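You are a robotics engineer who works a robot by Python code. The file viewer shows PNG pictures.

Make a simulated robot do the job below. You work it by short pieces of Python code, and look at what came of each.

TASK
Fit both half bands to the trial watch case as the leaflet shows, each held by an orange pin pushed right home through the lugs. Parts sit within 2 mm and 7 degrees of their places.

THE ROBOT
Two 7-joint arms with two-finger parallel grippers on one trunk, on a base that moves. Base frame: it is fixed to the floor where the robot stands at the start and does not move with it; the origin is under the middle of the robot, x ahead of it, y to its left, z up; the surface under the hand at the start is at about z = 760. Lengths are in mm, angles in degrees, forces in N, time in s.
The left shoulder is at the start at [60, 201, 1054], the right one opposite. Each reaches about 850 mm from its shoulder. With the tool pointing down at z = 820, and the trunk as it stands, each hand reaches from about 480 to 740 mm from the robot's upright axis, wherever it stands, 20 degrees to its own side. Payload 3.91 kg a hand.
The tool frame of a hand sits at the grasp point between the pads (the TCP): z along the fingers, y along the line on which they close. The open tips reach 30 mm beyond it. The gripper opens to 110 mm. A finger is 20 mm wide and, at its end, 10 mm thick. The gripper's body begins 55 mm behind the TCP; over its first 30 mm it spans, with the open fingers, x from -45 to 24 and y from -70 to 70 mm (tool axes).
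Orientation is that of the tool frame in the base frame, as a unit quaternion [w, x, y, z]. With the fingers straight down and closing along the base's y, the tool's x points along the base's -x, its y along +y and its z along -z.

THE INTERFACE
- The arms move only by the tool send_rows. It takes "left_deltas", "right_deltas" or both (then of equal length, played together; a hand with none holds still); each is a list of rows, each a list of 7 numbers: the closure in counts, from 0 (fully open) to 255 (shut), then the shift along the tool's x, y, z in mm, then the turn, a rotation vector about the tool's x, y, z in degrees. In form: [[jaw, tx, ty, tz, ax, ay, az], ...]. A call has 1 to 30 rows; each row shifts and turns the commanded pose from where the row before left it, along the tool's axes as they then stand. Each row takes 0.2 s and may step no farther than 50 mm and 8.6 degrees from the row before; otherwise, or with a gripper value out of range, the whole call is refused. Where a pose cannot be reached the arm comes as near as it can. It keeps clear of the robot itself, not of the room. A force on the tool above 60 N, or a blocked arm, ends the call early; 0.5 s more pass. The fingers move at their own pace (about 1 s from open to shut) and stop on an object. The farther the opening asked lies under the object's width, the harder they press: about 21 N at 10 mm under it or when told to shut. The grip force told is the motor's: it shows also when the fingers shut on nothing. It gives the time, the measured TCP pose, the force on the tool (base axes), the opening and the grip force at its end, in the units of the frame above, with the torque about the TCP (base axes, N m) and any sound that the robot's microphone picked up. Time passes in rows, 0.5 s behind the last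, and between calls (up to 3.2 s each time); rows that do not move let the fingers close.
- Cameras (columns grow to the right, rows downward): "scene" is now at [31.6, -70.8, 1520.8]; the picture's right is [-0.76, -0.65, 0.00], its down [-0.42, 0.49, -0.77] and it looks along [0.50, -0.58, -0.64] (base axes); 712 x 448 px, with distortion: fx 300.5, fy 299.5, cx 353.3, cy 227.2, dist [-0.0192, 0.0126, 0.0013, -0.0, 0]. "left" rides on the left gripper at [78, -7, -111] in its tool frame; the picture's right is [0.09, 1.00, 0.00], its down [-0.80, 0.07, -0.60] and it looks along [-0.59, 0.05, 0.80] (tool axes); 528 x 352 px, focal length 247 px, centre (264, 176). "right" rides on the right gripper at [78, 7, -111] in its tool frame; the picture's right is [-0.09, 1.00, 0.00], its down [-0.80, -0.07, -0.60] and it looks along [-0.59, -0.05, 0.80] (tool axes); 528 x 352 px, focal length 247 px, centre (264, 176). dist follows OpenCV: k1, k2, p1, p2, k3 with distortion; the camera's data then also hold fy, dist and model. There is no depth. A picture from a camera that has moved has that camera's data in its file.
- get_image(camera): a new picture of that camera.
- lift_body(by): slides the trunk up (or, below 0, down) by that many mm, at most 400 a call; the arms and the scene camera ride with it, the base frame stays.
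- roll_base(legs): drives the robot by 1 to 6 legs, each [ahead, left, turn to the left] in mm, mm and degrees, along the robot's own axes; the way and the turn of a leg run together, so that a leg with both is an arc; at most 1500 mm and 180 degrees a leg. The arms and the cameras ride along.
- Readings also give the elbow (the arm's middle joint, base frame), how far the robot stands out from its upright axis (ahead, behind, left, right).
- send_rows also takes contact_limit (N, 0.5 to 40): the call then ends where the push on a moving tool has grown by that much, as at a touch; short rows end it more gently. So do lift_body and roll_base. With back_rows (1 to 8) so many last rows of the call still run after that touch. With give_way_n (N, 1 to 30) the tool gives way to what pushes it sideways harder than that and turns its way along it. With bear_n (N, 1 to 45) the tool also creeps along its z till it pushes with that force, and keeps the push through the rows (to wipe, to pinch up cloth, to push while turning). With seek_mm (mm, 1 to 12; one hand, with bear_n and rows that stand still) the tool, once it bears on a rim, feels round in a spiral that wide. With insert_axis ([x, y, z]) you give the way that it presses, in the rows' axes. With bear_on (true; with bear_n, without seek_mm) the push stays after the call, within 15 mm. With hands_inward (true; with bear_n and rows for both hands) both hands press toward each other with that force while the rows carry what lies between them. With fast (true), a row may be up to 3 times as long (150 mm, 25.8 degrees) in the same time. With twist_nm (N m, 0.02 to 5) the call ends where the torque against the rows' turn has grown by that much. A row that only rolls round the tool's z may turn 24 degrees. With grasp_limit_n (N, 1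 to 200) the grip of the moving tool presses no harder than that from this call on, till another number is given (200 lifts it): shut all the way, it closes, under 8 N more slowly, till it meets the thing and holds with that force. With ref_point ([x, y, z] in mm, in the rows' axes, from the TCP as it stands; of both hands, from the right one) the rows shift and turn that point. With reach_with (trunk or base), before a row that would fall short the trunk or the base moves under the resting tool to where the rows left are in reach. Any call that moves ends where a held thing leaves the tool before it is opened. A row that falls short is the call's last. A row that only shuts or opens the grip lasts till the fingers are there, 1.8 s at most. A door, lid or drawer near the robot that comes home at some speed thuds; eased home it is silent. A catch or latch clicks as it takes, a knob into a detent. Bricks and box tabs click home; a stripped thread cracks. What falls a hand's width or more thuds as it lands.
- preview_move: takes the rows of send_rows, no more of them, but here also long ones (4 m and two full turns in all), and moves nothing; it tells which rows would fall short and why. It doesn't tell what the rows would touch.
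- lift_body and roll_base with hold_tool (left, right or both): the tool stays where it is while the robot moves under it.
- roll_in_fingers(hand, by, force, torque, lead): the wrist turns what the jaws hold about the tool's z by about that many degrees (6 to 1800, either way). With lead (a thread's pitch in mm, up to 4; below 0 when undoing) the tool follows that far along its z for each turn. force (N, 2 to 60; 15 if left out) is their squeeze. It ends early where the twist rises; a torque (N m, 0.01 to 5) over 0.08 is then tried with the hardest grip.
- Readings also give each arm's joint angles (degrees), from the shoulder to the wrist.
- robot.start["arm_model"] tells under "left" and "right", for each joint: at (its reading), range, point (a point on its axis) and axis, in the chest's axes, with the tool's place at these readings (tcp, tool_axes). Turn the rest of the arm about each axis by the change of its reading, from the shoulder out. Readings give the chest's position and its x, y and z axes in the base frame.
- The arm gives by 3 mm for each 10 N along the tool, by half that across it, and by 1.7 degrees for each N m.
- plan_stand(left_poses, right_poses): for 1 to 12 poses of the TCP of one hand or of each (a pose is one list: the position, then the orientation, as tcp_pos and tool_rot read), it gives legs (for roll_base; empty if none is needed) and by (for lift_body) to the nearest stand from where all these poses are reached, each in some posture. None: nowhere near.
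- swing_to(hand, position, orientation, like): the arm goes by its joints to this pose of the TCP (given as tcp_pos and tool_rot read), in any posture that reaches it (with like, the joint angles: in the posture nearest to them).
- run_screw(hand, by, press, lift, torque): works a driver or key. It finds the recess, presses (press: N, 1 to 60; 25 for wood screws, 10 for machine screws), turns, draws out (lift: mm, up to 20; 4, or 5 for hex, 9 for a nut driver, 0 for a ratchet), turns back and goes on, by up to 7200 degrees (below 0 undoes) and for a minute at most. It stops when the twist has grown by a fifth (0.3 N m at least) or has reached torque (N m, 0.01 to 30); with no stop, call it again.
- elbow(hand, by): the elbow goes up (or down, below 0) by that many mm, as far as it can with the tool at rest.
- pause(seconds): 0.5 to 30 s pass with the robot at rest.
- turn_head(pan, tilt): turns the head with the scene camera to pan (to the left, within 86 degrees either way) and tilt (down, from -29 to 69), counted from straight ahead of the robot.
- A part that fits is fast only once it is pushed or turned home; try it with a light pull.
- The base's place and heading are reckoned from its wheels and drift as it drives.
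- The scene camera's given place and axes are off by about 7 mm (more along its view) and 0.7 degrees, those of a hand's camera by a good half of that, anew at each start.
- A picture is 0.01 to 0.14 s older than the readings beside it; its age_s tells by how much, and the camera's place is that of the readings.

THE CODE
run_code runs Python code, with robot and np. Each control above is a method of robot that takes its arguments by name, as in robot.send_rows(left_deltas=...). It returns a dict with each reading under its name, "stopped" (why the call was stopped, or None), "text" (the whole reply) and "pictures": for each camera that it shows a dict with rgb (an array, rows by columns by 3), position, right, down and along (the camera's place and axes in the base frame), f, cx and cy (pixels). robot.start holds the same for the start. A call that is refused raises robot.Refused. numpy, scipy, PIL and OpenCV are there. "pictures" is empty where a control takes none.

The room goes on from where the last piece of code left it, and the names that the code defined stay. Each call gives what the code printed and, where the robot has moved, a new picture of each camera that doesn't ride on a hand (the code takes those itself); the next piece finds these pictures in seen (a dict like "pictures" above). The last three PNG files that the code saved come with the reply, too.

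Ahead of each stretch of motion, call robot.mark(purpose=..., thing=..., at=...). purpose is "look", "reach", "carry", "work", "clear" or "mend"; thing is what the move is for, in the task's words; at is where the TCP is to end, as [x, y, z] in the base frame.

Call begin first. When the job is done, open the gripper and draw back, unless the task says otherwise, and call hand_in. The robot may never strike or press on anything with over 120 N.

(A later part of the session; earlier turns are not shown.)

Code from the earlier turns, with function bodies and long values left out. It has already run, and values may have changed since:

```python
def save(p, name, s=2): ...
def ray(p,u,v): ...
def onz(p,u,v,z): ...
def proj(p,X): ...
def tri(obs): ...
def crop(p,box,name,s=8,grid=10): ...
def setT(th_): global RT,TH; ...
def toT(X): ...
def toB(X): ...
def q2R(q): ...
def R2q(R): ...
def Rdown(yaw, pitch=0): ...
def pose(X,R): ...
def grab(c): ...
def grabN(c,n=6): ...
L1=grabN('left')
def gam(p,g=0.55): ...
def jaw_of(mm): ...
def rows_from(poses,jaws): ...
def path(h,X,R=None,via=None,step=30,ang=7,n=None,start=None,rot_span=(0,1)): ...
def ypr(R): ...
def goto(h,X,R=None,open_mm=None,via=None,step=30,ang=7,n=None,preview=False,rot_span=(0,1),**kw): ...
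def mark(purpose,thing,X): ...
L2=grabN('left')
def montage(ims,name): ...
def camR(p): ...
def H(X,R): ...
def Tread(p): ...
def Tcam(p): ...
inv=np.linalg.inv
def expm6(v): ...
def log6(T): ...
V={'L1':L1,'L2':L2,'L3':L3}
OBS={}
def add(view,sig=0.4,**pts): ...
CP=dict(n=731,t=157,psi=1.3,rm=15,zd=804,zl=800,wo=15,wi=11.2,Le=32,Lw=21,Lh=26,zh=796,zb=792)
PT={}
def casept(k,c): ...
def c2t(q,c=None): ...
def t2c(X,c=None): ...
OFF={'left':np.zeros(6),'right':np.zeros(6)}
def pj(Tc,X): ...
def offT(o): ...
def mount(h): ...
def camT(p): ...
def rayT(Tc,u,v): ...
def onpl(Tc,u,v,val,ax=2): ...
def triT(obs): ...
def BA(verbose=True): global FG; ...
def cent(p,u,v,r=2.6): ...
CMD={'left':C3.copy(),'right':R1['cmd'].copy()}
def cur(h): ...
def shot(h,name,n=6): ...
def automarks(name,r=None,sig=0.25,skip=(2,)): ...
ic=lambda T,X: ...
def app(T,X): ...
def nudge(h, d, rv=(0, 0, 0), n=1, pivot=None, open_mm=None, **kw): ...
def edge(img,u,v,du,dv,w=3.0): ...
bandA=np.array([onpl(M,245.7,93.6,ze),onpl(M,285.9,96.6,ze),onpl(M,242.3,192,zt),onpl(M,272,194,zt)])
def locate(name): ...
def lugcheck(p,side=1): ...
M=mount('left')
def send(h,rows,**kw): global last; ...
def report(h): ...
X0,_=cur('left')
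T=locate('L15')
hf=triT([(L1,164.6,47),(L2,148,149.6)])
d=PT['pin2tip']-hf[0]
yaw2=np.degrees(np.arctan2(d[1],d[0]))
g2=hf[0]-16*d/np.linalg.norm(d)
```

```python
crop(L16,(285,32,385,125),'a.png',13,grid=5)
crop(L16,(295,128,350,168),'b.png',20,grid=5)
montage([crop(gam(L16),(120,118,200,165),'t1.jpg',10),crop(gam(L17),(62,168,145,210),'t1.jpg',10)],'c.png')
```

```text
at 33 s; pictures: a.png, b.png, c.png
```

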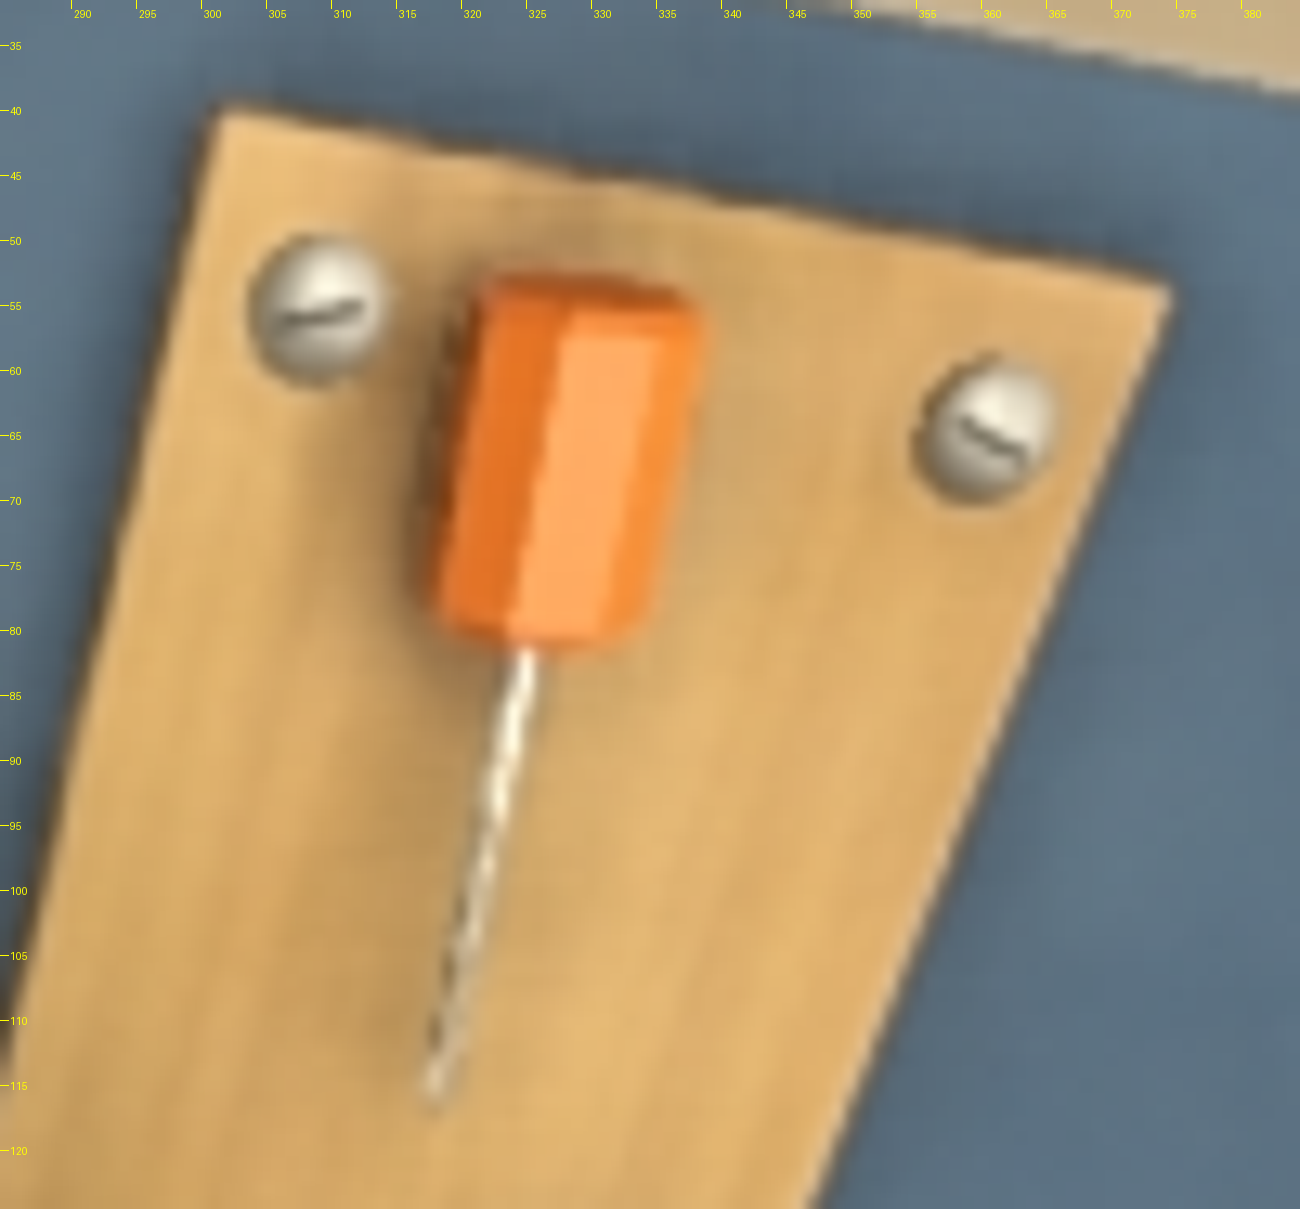

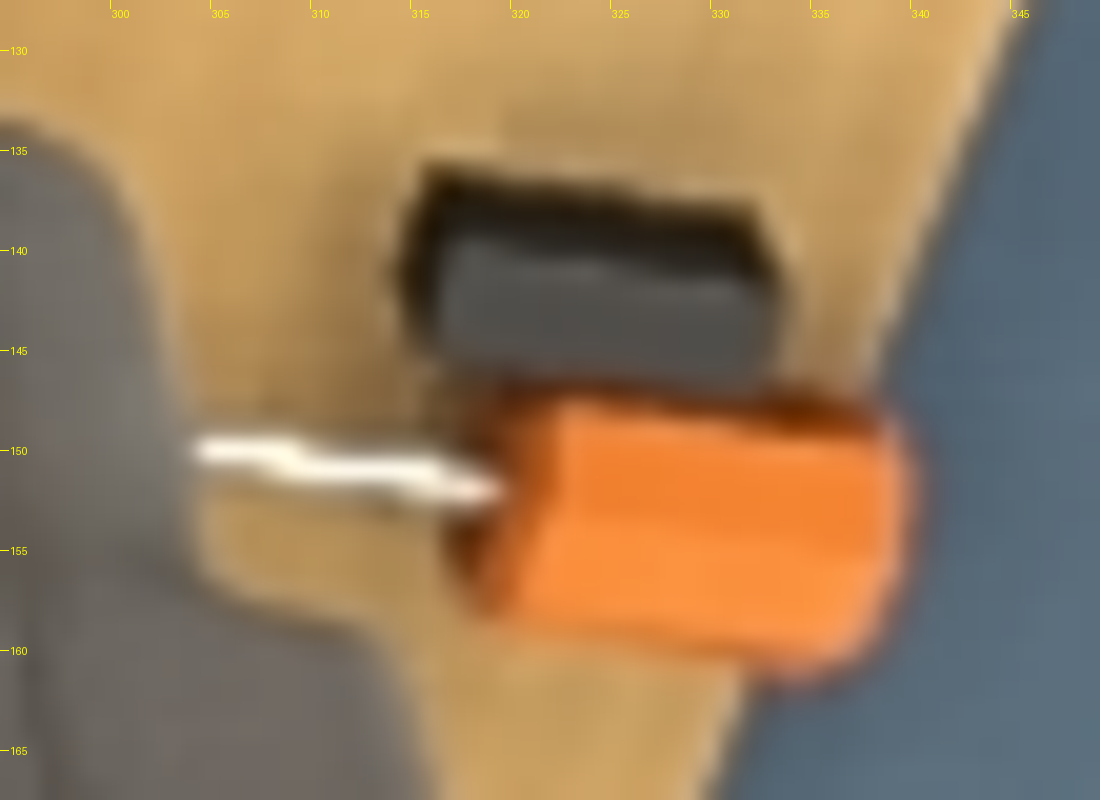

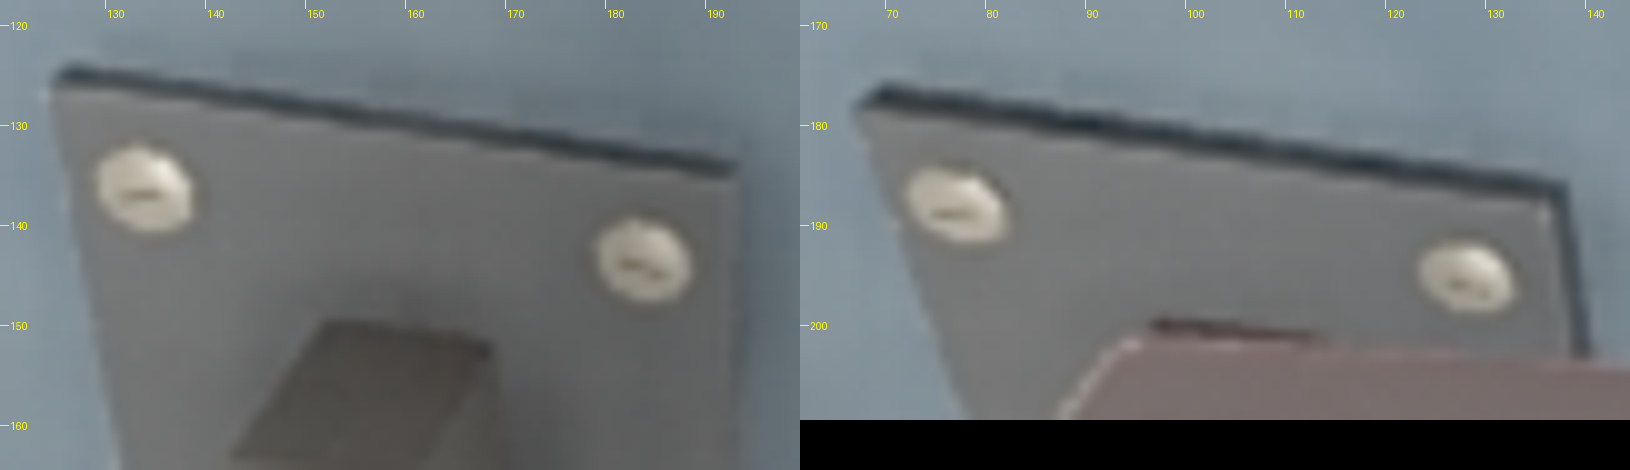

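```python
for k in ['L9','L10','L11','L12','L13']: V.pop(k,None)
for key in [k for k in OBS if k[0] not in V]: OBS.pop(key)
V['L16']=L16;V['L17']=L17
for p in V.values(): p['loose']=3.5
add('L16',bcBR=(301.2,39.3),bcFR=(374.9,53.4),sBR=(309,55.3),sFR=(360.2,64.6),pin2tip=(317.9,116.3),fBR=(134.1,136.4),fFR=(183.9,143.5),
    r1bB=(315.5,135.5),r1bF=(332.2,137.6),r1tB=(317.2,139.3),r1tF=(333.8,141.5),p1hf=(319.8,152),p2rt=(331.3,57.3),slotBR=(309.2,55.7),slotfB=(133.5,137),slotfF=(183.7,144.3))
add('L17',bcBR=(232.3,110),bcFR=(306.8,123.2),sBR=(241.8,123.2),pin2tip=(257,176.3),fBR=(77.2,188.1),fFR=(128.2,195.3),
    r1bB=(258.6,190.7),r1bF=(275,193.2),r1tB=(257.8,195.9),r1tF=(275.3,198),p1hf=(262,206),p2rt=(260.3,128.4),slotBR=(241.5,124.4),slotfB=(76.3,188.9),slotfF=(128,196.2))
add('L2',fBR=(259,199.3),p2hf=(148,149.6),r1tF=(162.6,115.6),r1tB=(171.8,125.8))
add('L1',fBR=(226.4,148.5),p2hf=(164.6,47),r1tF=(201.4,27.5),r1tB=(202.2,42.2),p1hf=(211.9,38.4))
BA(2)
zb=(PT['bcBR'][2]+PT['bcFR'][2])/2
for p,uvs in ((L16,[(325.1,82),(317.9,116.3),(329.8,54.3)]),(L17,[(258.5,150),(257,176.3),(260.4,124.3)])):
    print([onpl(camT(p),*uv,zb+6) for uv in uvs])
print('head sides',[onpl(camT(L17),*edge(L17['flt'][...,0]-L17['flt'][...,1],u,137,1,0),zb+6) for u in(251.4,268)])
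print(L17['T'][:3,3],ypr(L17['T'][:3,:3]))
```

```text
cost 130.82081925414252 n 536
HE {'left': array([ 1.91, -0.79, -3.14, -0.14, -0.1 ,  0.14]), 'right': array([ 0.,  0., -0., -0.,  0., -0.])} [0.33 0.38 0.49 0.09 0.1  0.1  3.   3.   3.   0.35 0.35 0.35]
OFF {'left': array([-1.87,  0.74, -0.23,  0.15,  0.15, -0.15]), 'right': array([-0., -0., -0., -0., -0., -0.])} FG [ 9.73 30.04]
{'n': (732.96, 0.27), 't': (163.07, 0.22), 'psi': (1.39, 0.12), 'rm': (13.93, 0.04), 'zd': (800.06, 0.63), 'zl': (795.93, 0.63), 'wo': (14.78, 0.09), 'wi': (10.97, 0.07), 'Le': (31.23, 0.1), 'Lw': (21.23, 0.09), 'Lh': (26.42, 0.12), 'zh': (791.64, 0.65), 'zb': (788.41, 0.67)}
L1 [-1.28 -0.84  0.21  0.16 -0.1  -0.14]
L2 [-0.04 -0.25  0.61  0.08 -0.01 -0.23]
L3 [ 0.3   0.6  -0.12  0.15 -0.23 -0.16]
L4 [ 0.45 -0.14  0.34  0.22 -0.2   0.05]
L7 [ 0.48 -0.15 -0.05 -0.04  0.16  0.07]
L5 [ 0.22  0.14 -0.49  0.08 -0.46 -0.18]
L6 [-0.26 -0.27  0.03  0.28  0.16 -0.37]
L8 [ 0.11 -0.58 -0.54 -0.17  0.13 -0.11]
L14 [-0.75  0.82 -0.58 -0.1  -0.13  0.15]
L15 [-0.43  1.03 -0.43  0.18  0.17  0.15]
L16 [-0.35  1.33  0.36  0.14 -0.3   0.22]
L17 [-0.33  1.02  0.88  0.18 -0.33  0.32]
A_endF [586.61 194.75 777.11]
A_endB [608.92 195.35 776.73]
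A_tailF [588.47 121.69 774.39]
A_tailB [610.18 122.41 774.83]
sFR [583.47 -71.07 762.52]
sBR [623.21 -70.17 762.34]
fFR [714.25  21.68 764.31]
fFL [710.33 279.7  761.93]
r2FR [580.92  52.07 769.5 ]
r2FL [580.55  57.66 769.71]
r2BL [596.61  58.46 770.09]
r2BR [596.81  52.66 769.89]
bcFR [575.67 -80.19 761.68]
bcBR [631.67 -79.04 762.14]
pin1tip [622.05   5.7  769.78]
pin2tip [603.39 -27.63 767.9 ]
fBL [752.84 279.32 764.47]
fBR [757.6   21.92 764.99]
r1bB [597.79  -7.14 761.67]
r1bF [582.73  -8.5  762.95]
r1tB [597.98  -7.62 769.5 ]
r1tF [582.3   -7.96 768.89]
p1hf [591.9    4.65 768.97]
p2rt [609.41 -73.4  771.78]
slotBR [623.35 -70.19 764.36]
slotfB [758.2   22.54 765.4 ]
slotfF [714.2   22.26 764.83]
p2hf [607.49 -56.79 770.34]
  resid L3 m7 [ 0.63 -0.34]
  resid L2 m1 [-0.86 -0.08]
  resid L7 m6 [-0.07 -0.75]
  resid L8 m6 [-0.09 -0.62]
  resid L15 m6 [-0.18  0.62]
[array([606.77, -55.3 , 767.91]), array([603.45, -27.65, 767.91]), array([609.86, -74.39, 767.91])]
[array([606.93, -53.25, 767.91]), array([603.08, -27.67, 767.91]), array([609.86, -74.87, 767.91])]
head sides [array([614.35, -63.29, 767.91]), array([602.16, -65.93, 767.91])]
[608.33 -71.82 821.61] [97.14 -0.44 -0.24]
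at 33 s; pictures: none, as the robot has not moved
```

```python
def sync(p): CMD[p['hand']]=inv(offT(OFF[p['hand']]))@p['T']
sync(L17)
g2=np.array([609.58,-72.6,795.6])
goto('left',g2,Rdown(97.95),open_mm=21,via=[g2+[0,0,12]],n=5,contact_limit=3)
shot('left','L18'); crop(L18,(215,105,315,215),'a.png',12,5); save(L18,'b.png',2)
```

```text
left cmd [609.58 -72.6  795.6 ] [97.95  0.    0.  ] | read [609.98 -71.74 795.1 ] [98.19 -0.15  0.31] 
   F [-0.44  0.41  0.1 ] tq [-0.04  0.01  0.05] open 21.1 grip 0.0 t 34.5
L18 tool by cam [609.91 -73.19 795.64] [98.15  0.06  0.15]
at 35 s; pictures: scene, a.png, b.png
```

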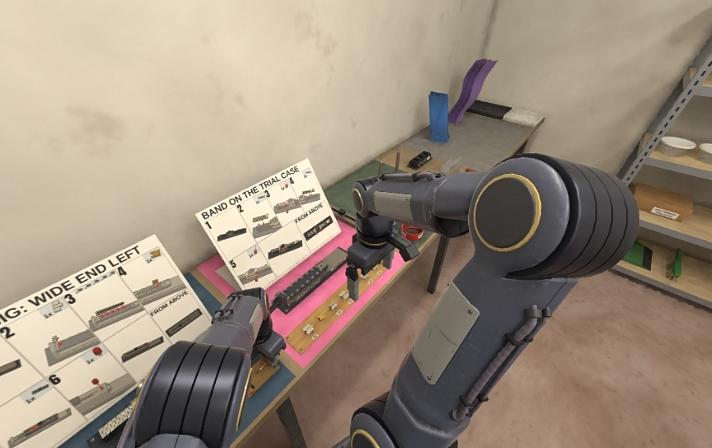

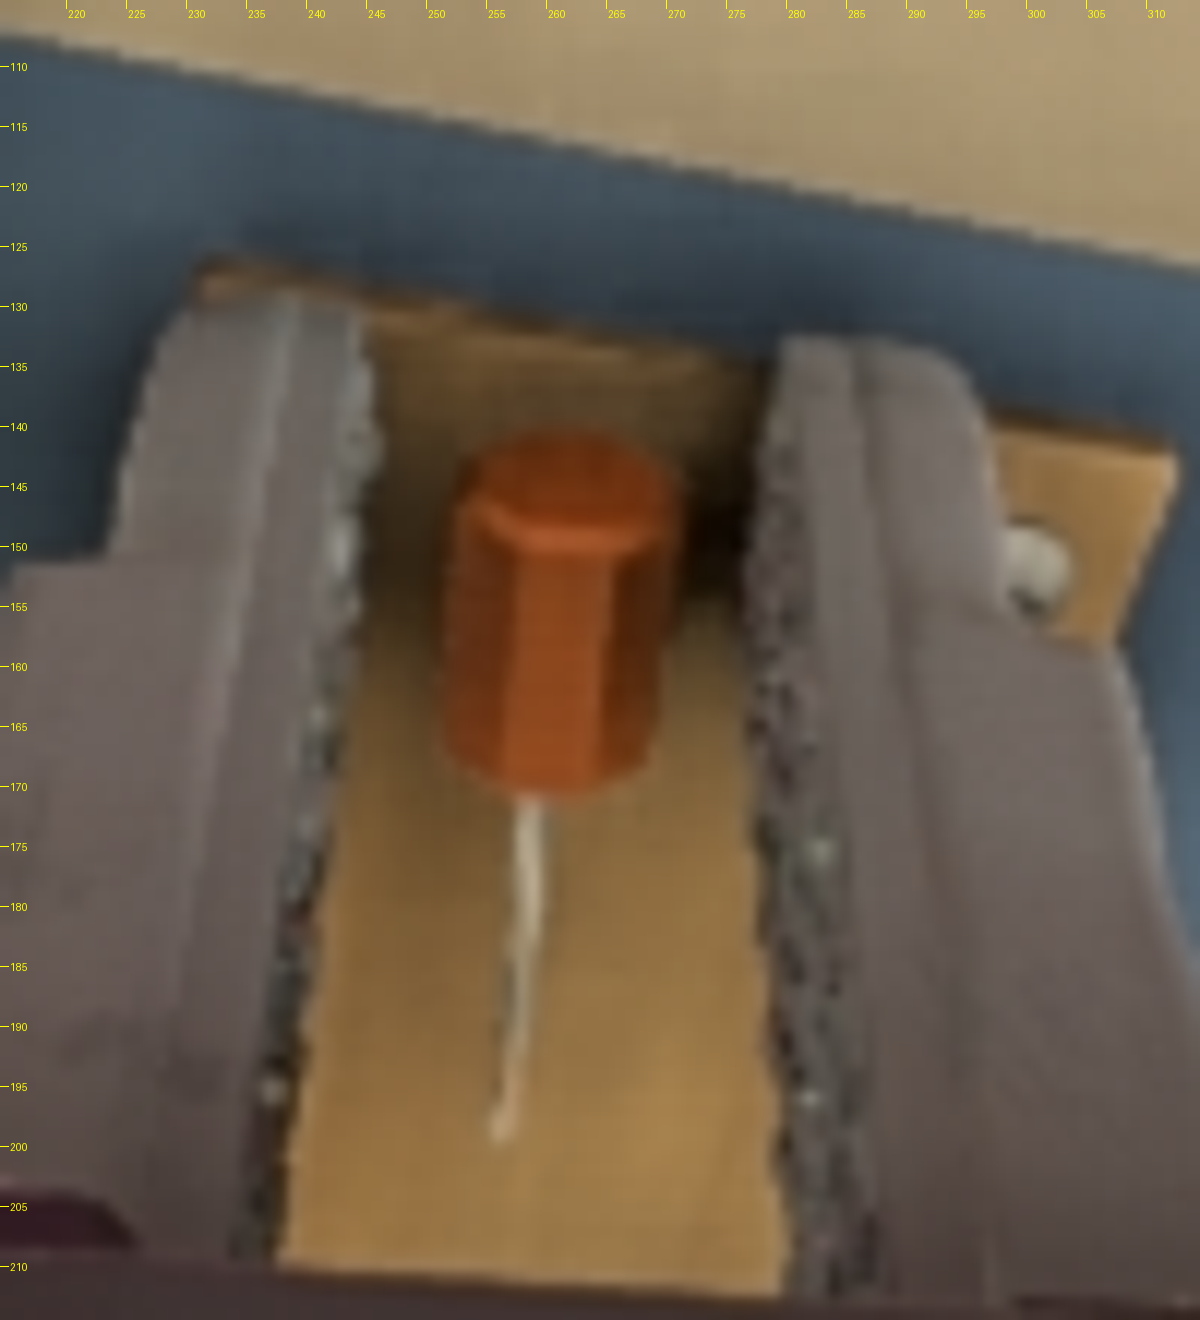

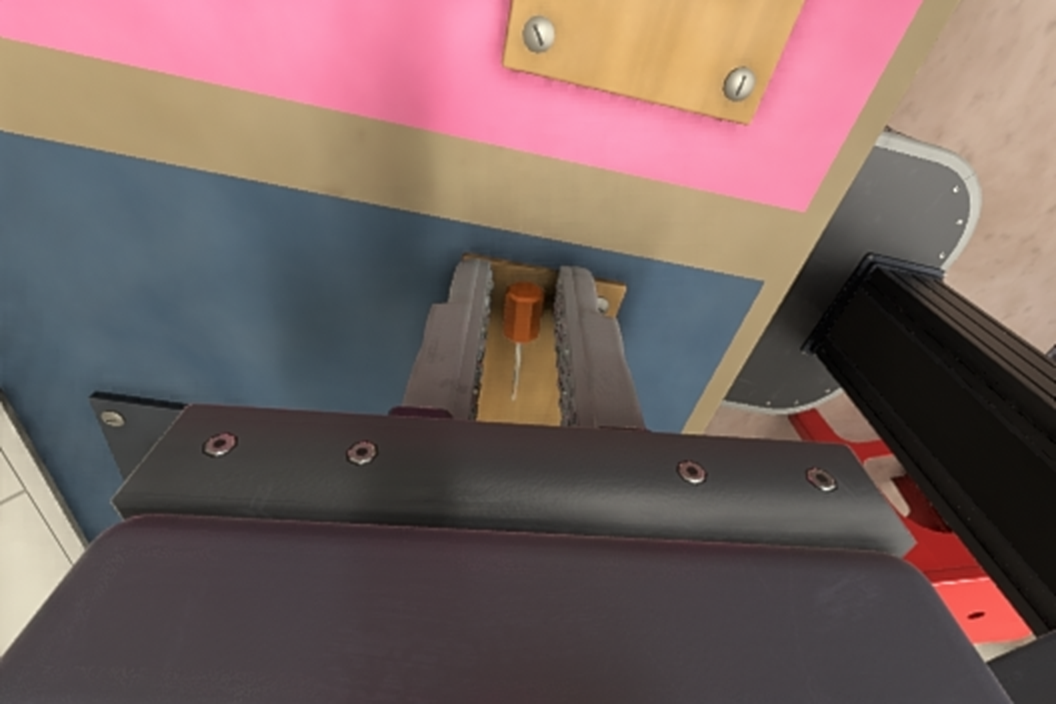

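```python
def blob(p,u,v,r,ch=None,inv_=False):
    img=p['flt'].mean(2) if ch is None else ch
    for it in range(4):
        yy,xx=np.mgrid[max(int(v-r)-1,0):int(v+r)+3,max(int(u-r)-1,0):int(u+r)+3]; d=np.hypot(xx-u,yy-v); a=img[yy,xx]
        lo=np.median(a[(d>r-1.2)&(d<r+.3)]); hi=np.percentile(a[d<r*.5],35)
        w=np.clip(((a-lo)/(hi-lo)-0.25)*2,0,1)*(d<r); w[d<r*0.4]=1; u=(w*xx).sum()/w.sum();v=(w*yy).sum()/w.sum()
    return float(u),float(v)
def sat(p): f=p['flt']; return f[...,2]/(f[...,0]+1)
V['L18']=L18;L18['loose']=3.5
add('L18',bcFR=(313,142.2),pin2tip=(256.3,199.6),p2rt=(261.6,150.6),fBR=blob(L18,56,209,8),pk1=blob(L18,269,17,12,sat(L18)),pk2=blob(L18,369,42,12,sat(L18)))
add('L18',0.8,bcBR=(231.2,127.2))
add('L17',pk1=blob(L17,264.5,9.5,11,sat(L17)),pk2=blob(L17,353,30,11,sat(L17)))
BA(0)
T=L18['T'];print(T[:3,3],ypr(T[:3,:3]))
zb=(PT['bcBR'][2]+PT['bcFR'][2])/2;print(zb,PT['pin2tip'],PT['slotBR'],PT['pk1'],PT['pk2'])
for uv in [(256.3,199.6),(258.6,172),(261.9,144.7)]: print(ic(T,onpl(camT(L18),*uv,zb+6)))
print(ic(T,PT['pin2tip']))
```

```text
[610.02 -72.82 795.38] [98.16 -0.05  0.19]
761.7793673737258 [603.32 -27.54 768.23] [623.29 -70.2  764.57] [ 621.53 -143.16  760.44] [ 566.53 -144.31  760.  ]
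[-46.54   0.13  27.64]
[-20.43  -0.04  27.62]
[ 1.55  0.49 27.6 ]
[-45.74   0.11  27.18]
at 35 s; pictures: none, as the robot has not moved
```

```python
send('left',[[255,0,0,0,0,0,0]],grasp_limit_n=200)
shot('left','L19'); crop(L19,(230,125,295,215),'a.png',14,5)
```

```text
left cmd [609.66 -72.62 795.58] [97.97 -0.    0.01] | read [610.05 -71.81 795.5 ] [98.24  0.41 -0.06] 
   F [ 0.87 -0.68 -0.2 ] tq [0.01 0.01 0.01] open 11.0 grip 21.1 t 35.3
    {'left_mean force': array([-0.25,  0.06, -0.16]), 'right_mean force': array([ 0.02, -0.23,  0.38])}
L19 tool by cam [609.51 -72.67 796.21] [98.17  0.5  -0.1 ]
at 35 s; pictures: scene, a.png
```

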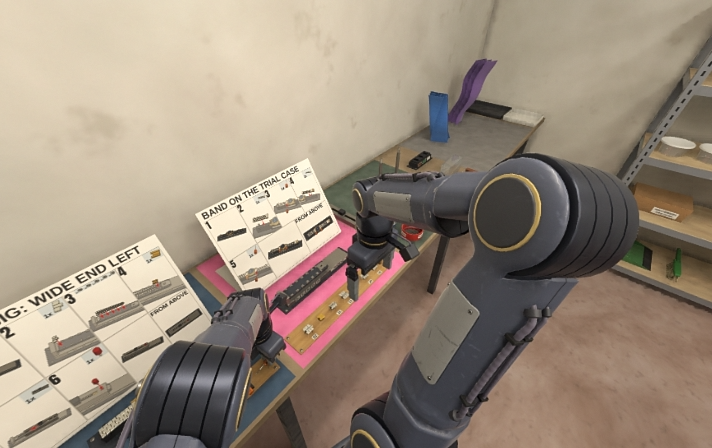

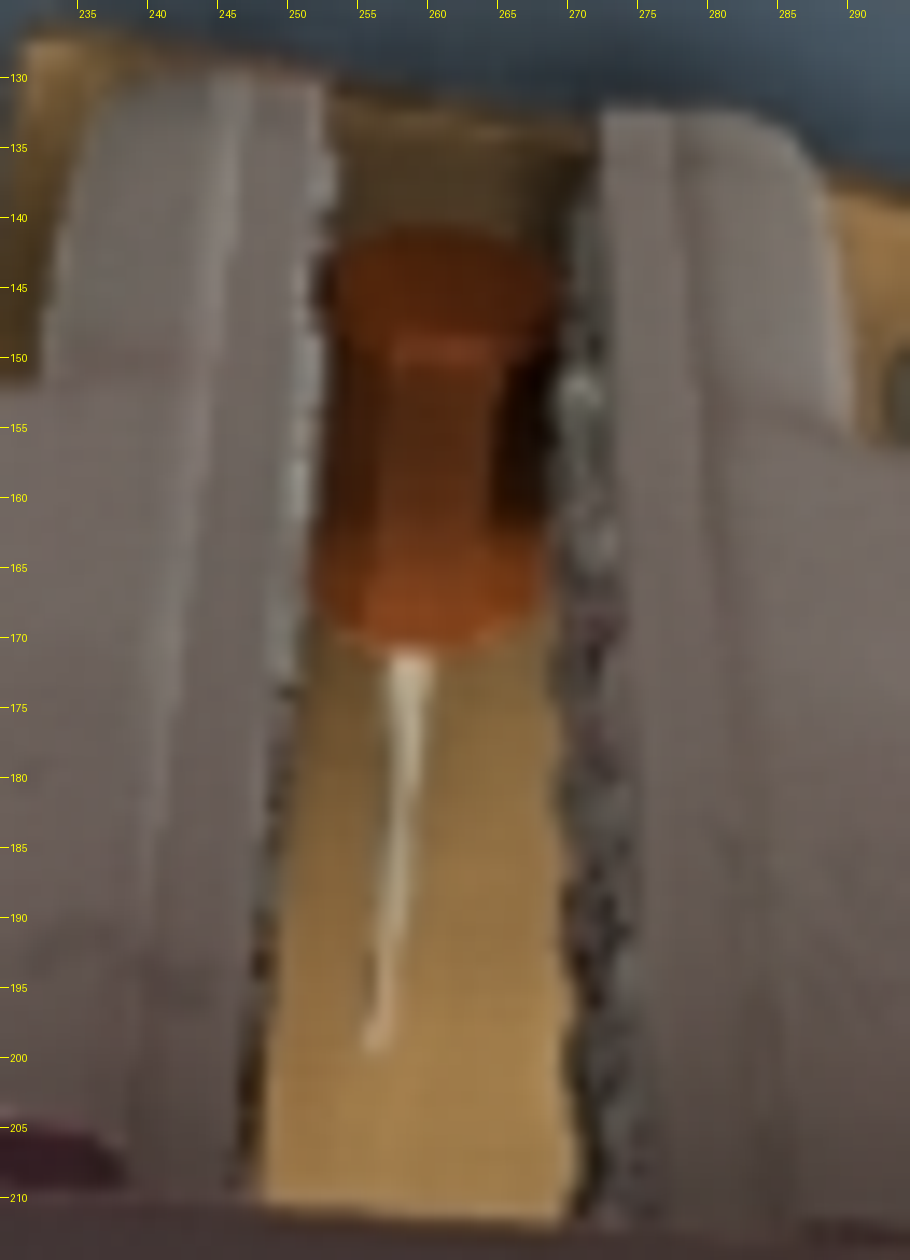

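```python
X0,_=cur('left')
TIP=np.array([-46.2,0.1,27.4])
home=c2t([-14.7-16.5,26.4,819.0])
mark('carry','orange pin',c2t([-64,26.4,819]))
goto('left',c2t([-68.5,26.3,819.2]),Rdown(CP['psi']),via=[X0+[0,0,60],[615,20,850],[635,180,835]],rot_span=(0.1,0.92),ang=8,step=30)
shot('left','L20'); save(L20,'a.png',3); crop(gam(L20,.7),(235,160,285,215),'b.png',22,5)
```

```text
left cmd [663.83 187.7  819.2 ] [1.37 0.   0.  ] | read [663.43 189.54 817.9 ] [ 1.51 -0.13 -0.32] 
   F [-0.28 -0.15  0.4 ] tq [-0.01 -0.    0.02] open 10.9 grip 20.8 t 39.3
L20 tool by cam [663.2  187.46 817.27] [ 1.52 -0.08 -0.36]
at 39 s; pictures: scene, a.png, b.png
```

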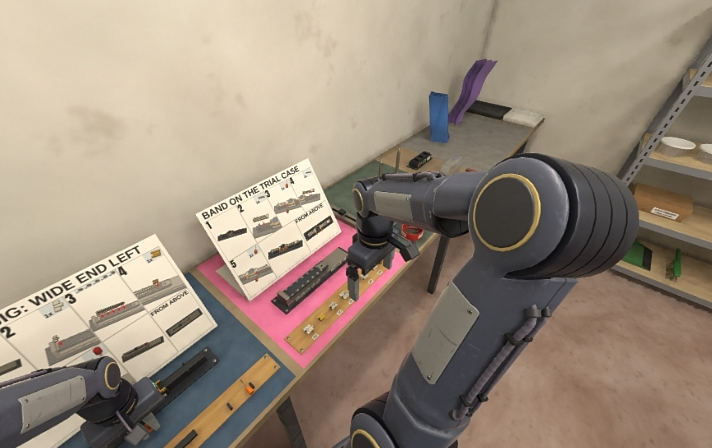

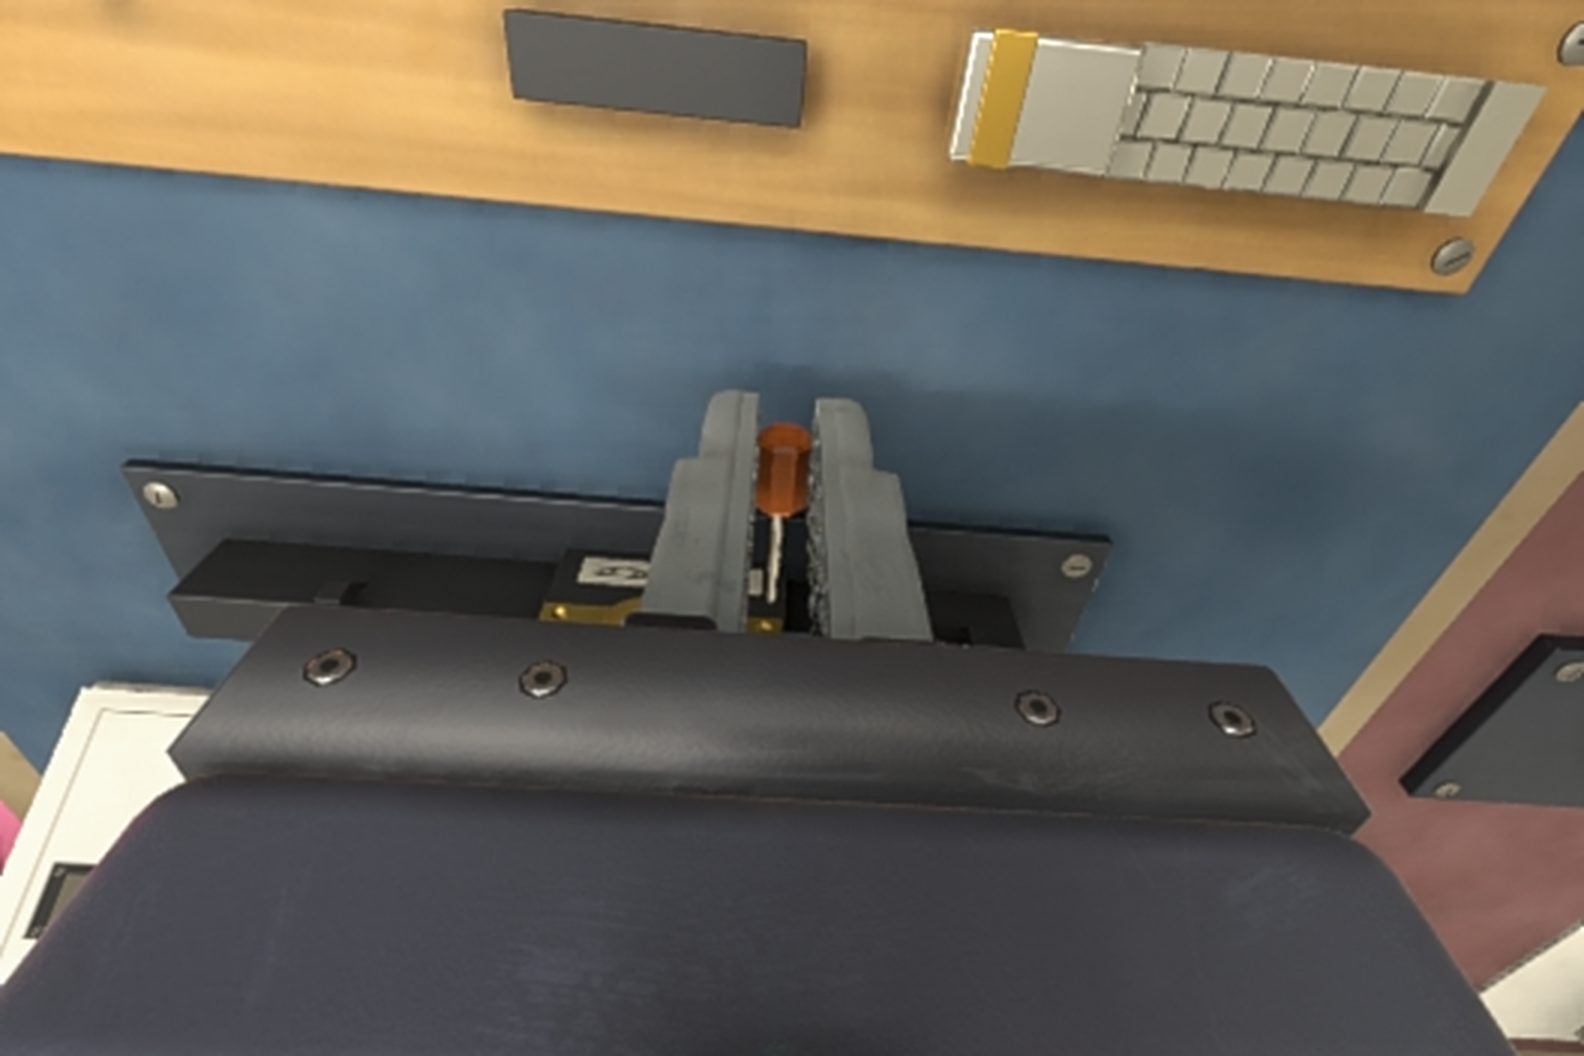

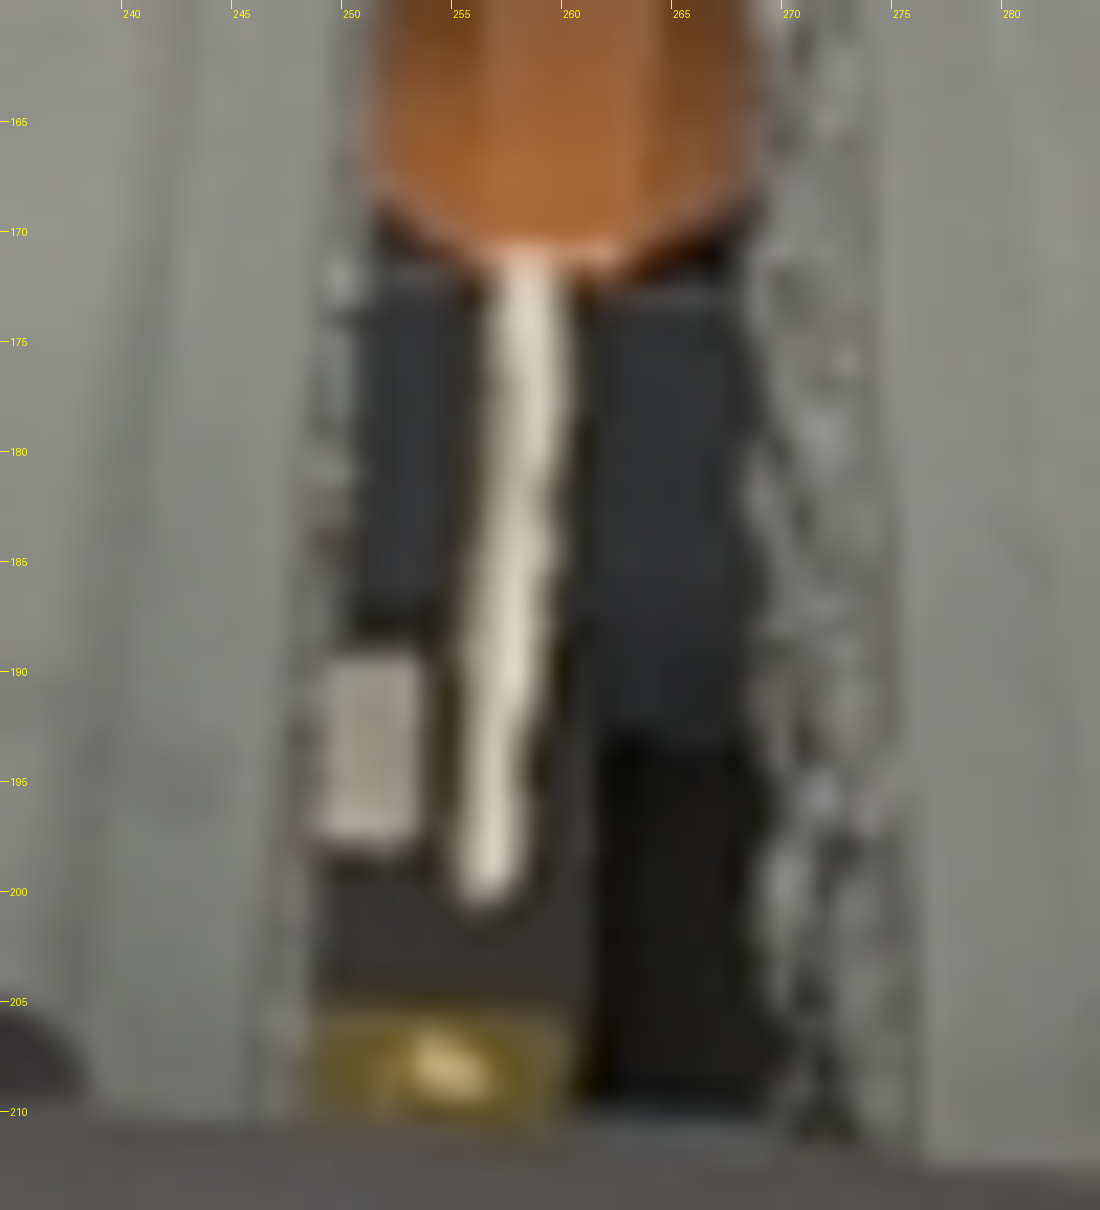

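```python
montage([crop(gam(L20,.7),(172,178,222,212),'t1.jpg',18,5),crop(gam(L20,.7),(35,148,70,176),'t1.jpg',12,5),crop(gam(L20,.7),(345,174,378,200),'t1.jpg',12,5)],'a.png')
montage([crop(L20,(160,0,280,50),'t1.jpg',8),crop(L7,(420,0,505,100),'t1.jpg',9)],'b.png')
montage([crop(gam(p,.7),(245,135,275,205),'t1.jpg',14,5) for p in (L18,L19,L20)]+[crop(L20,(465,20,528,105),'t1.jpg',9)],'c.png')
```

```text
at 39 s; pictures: a.png, b.png, c.png
```

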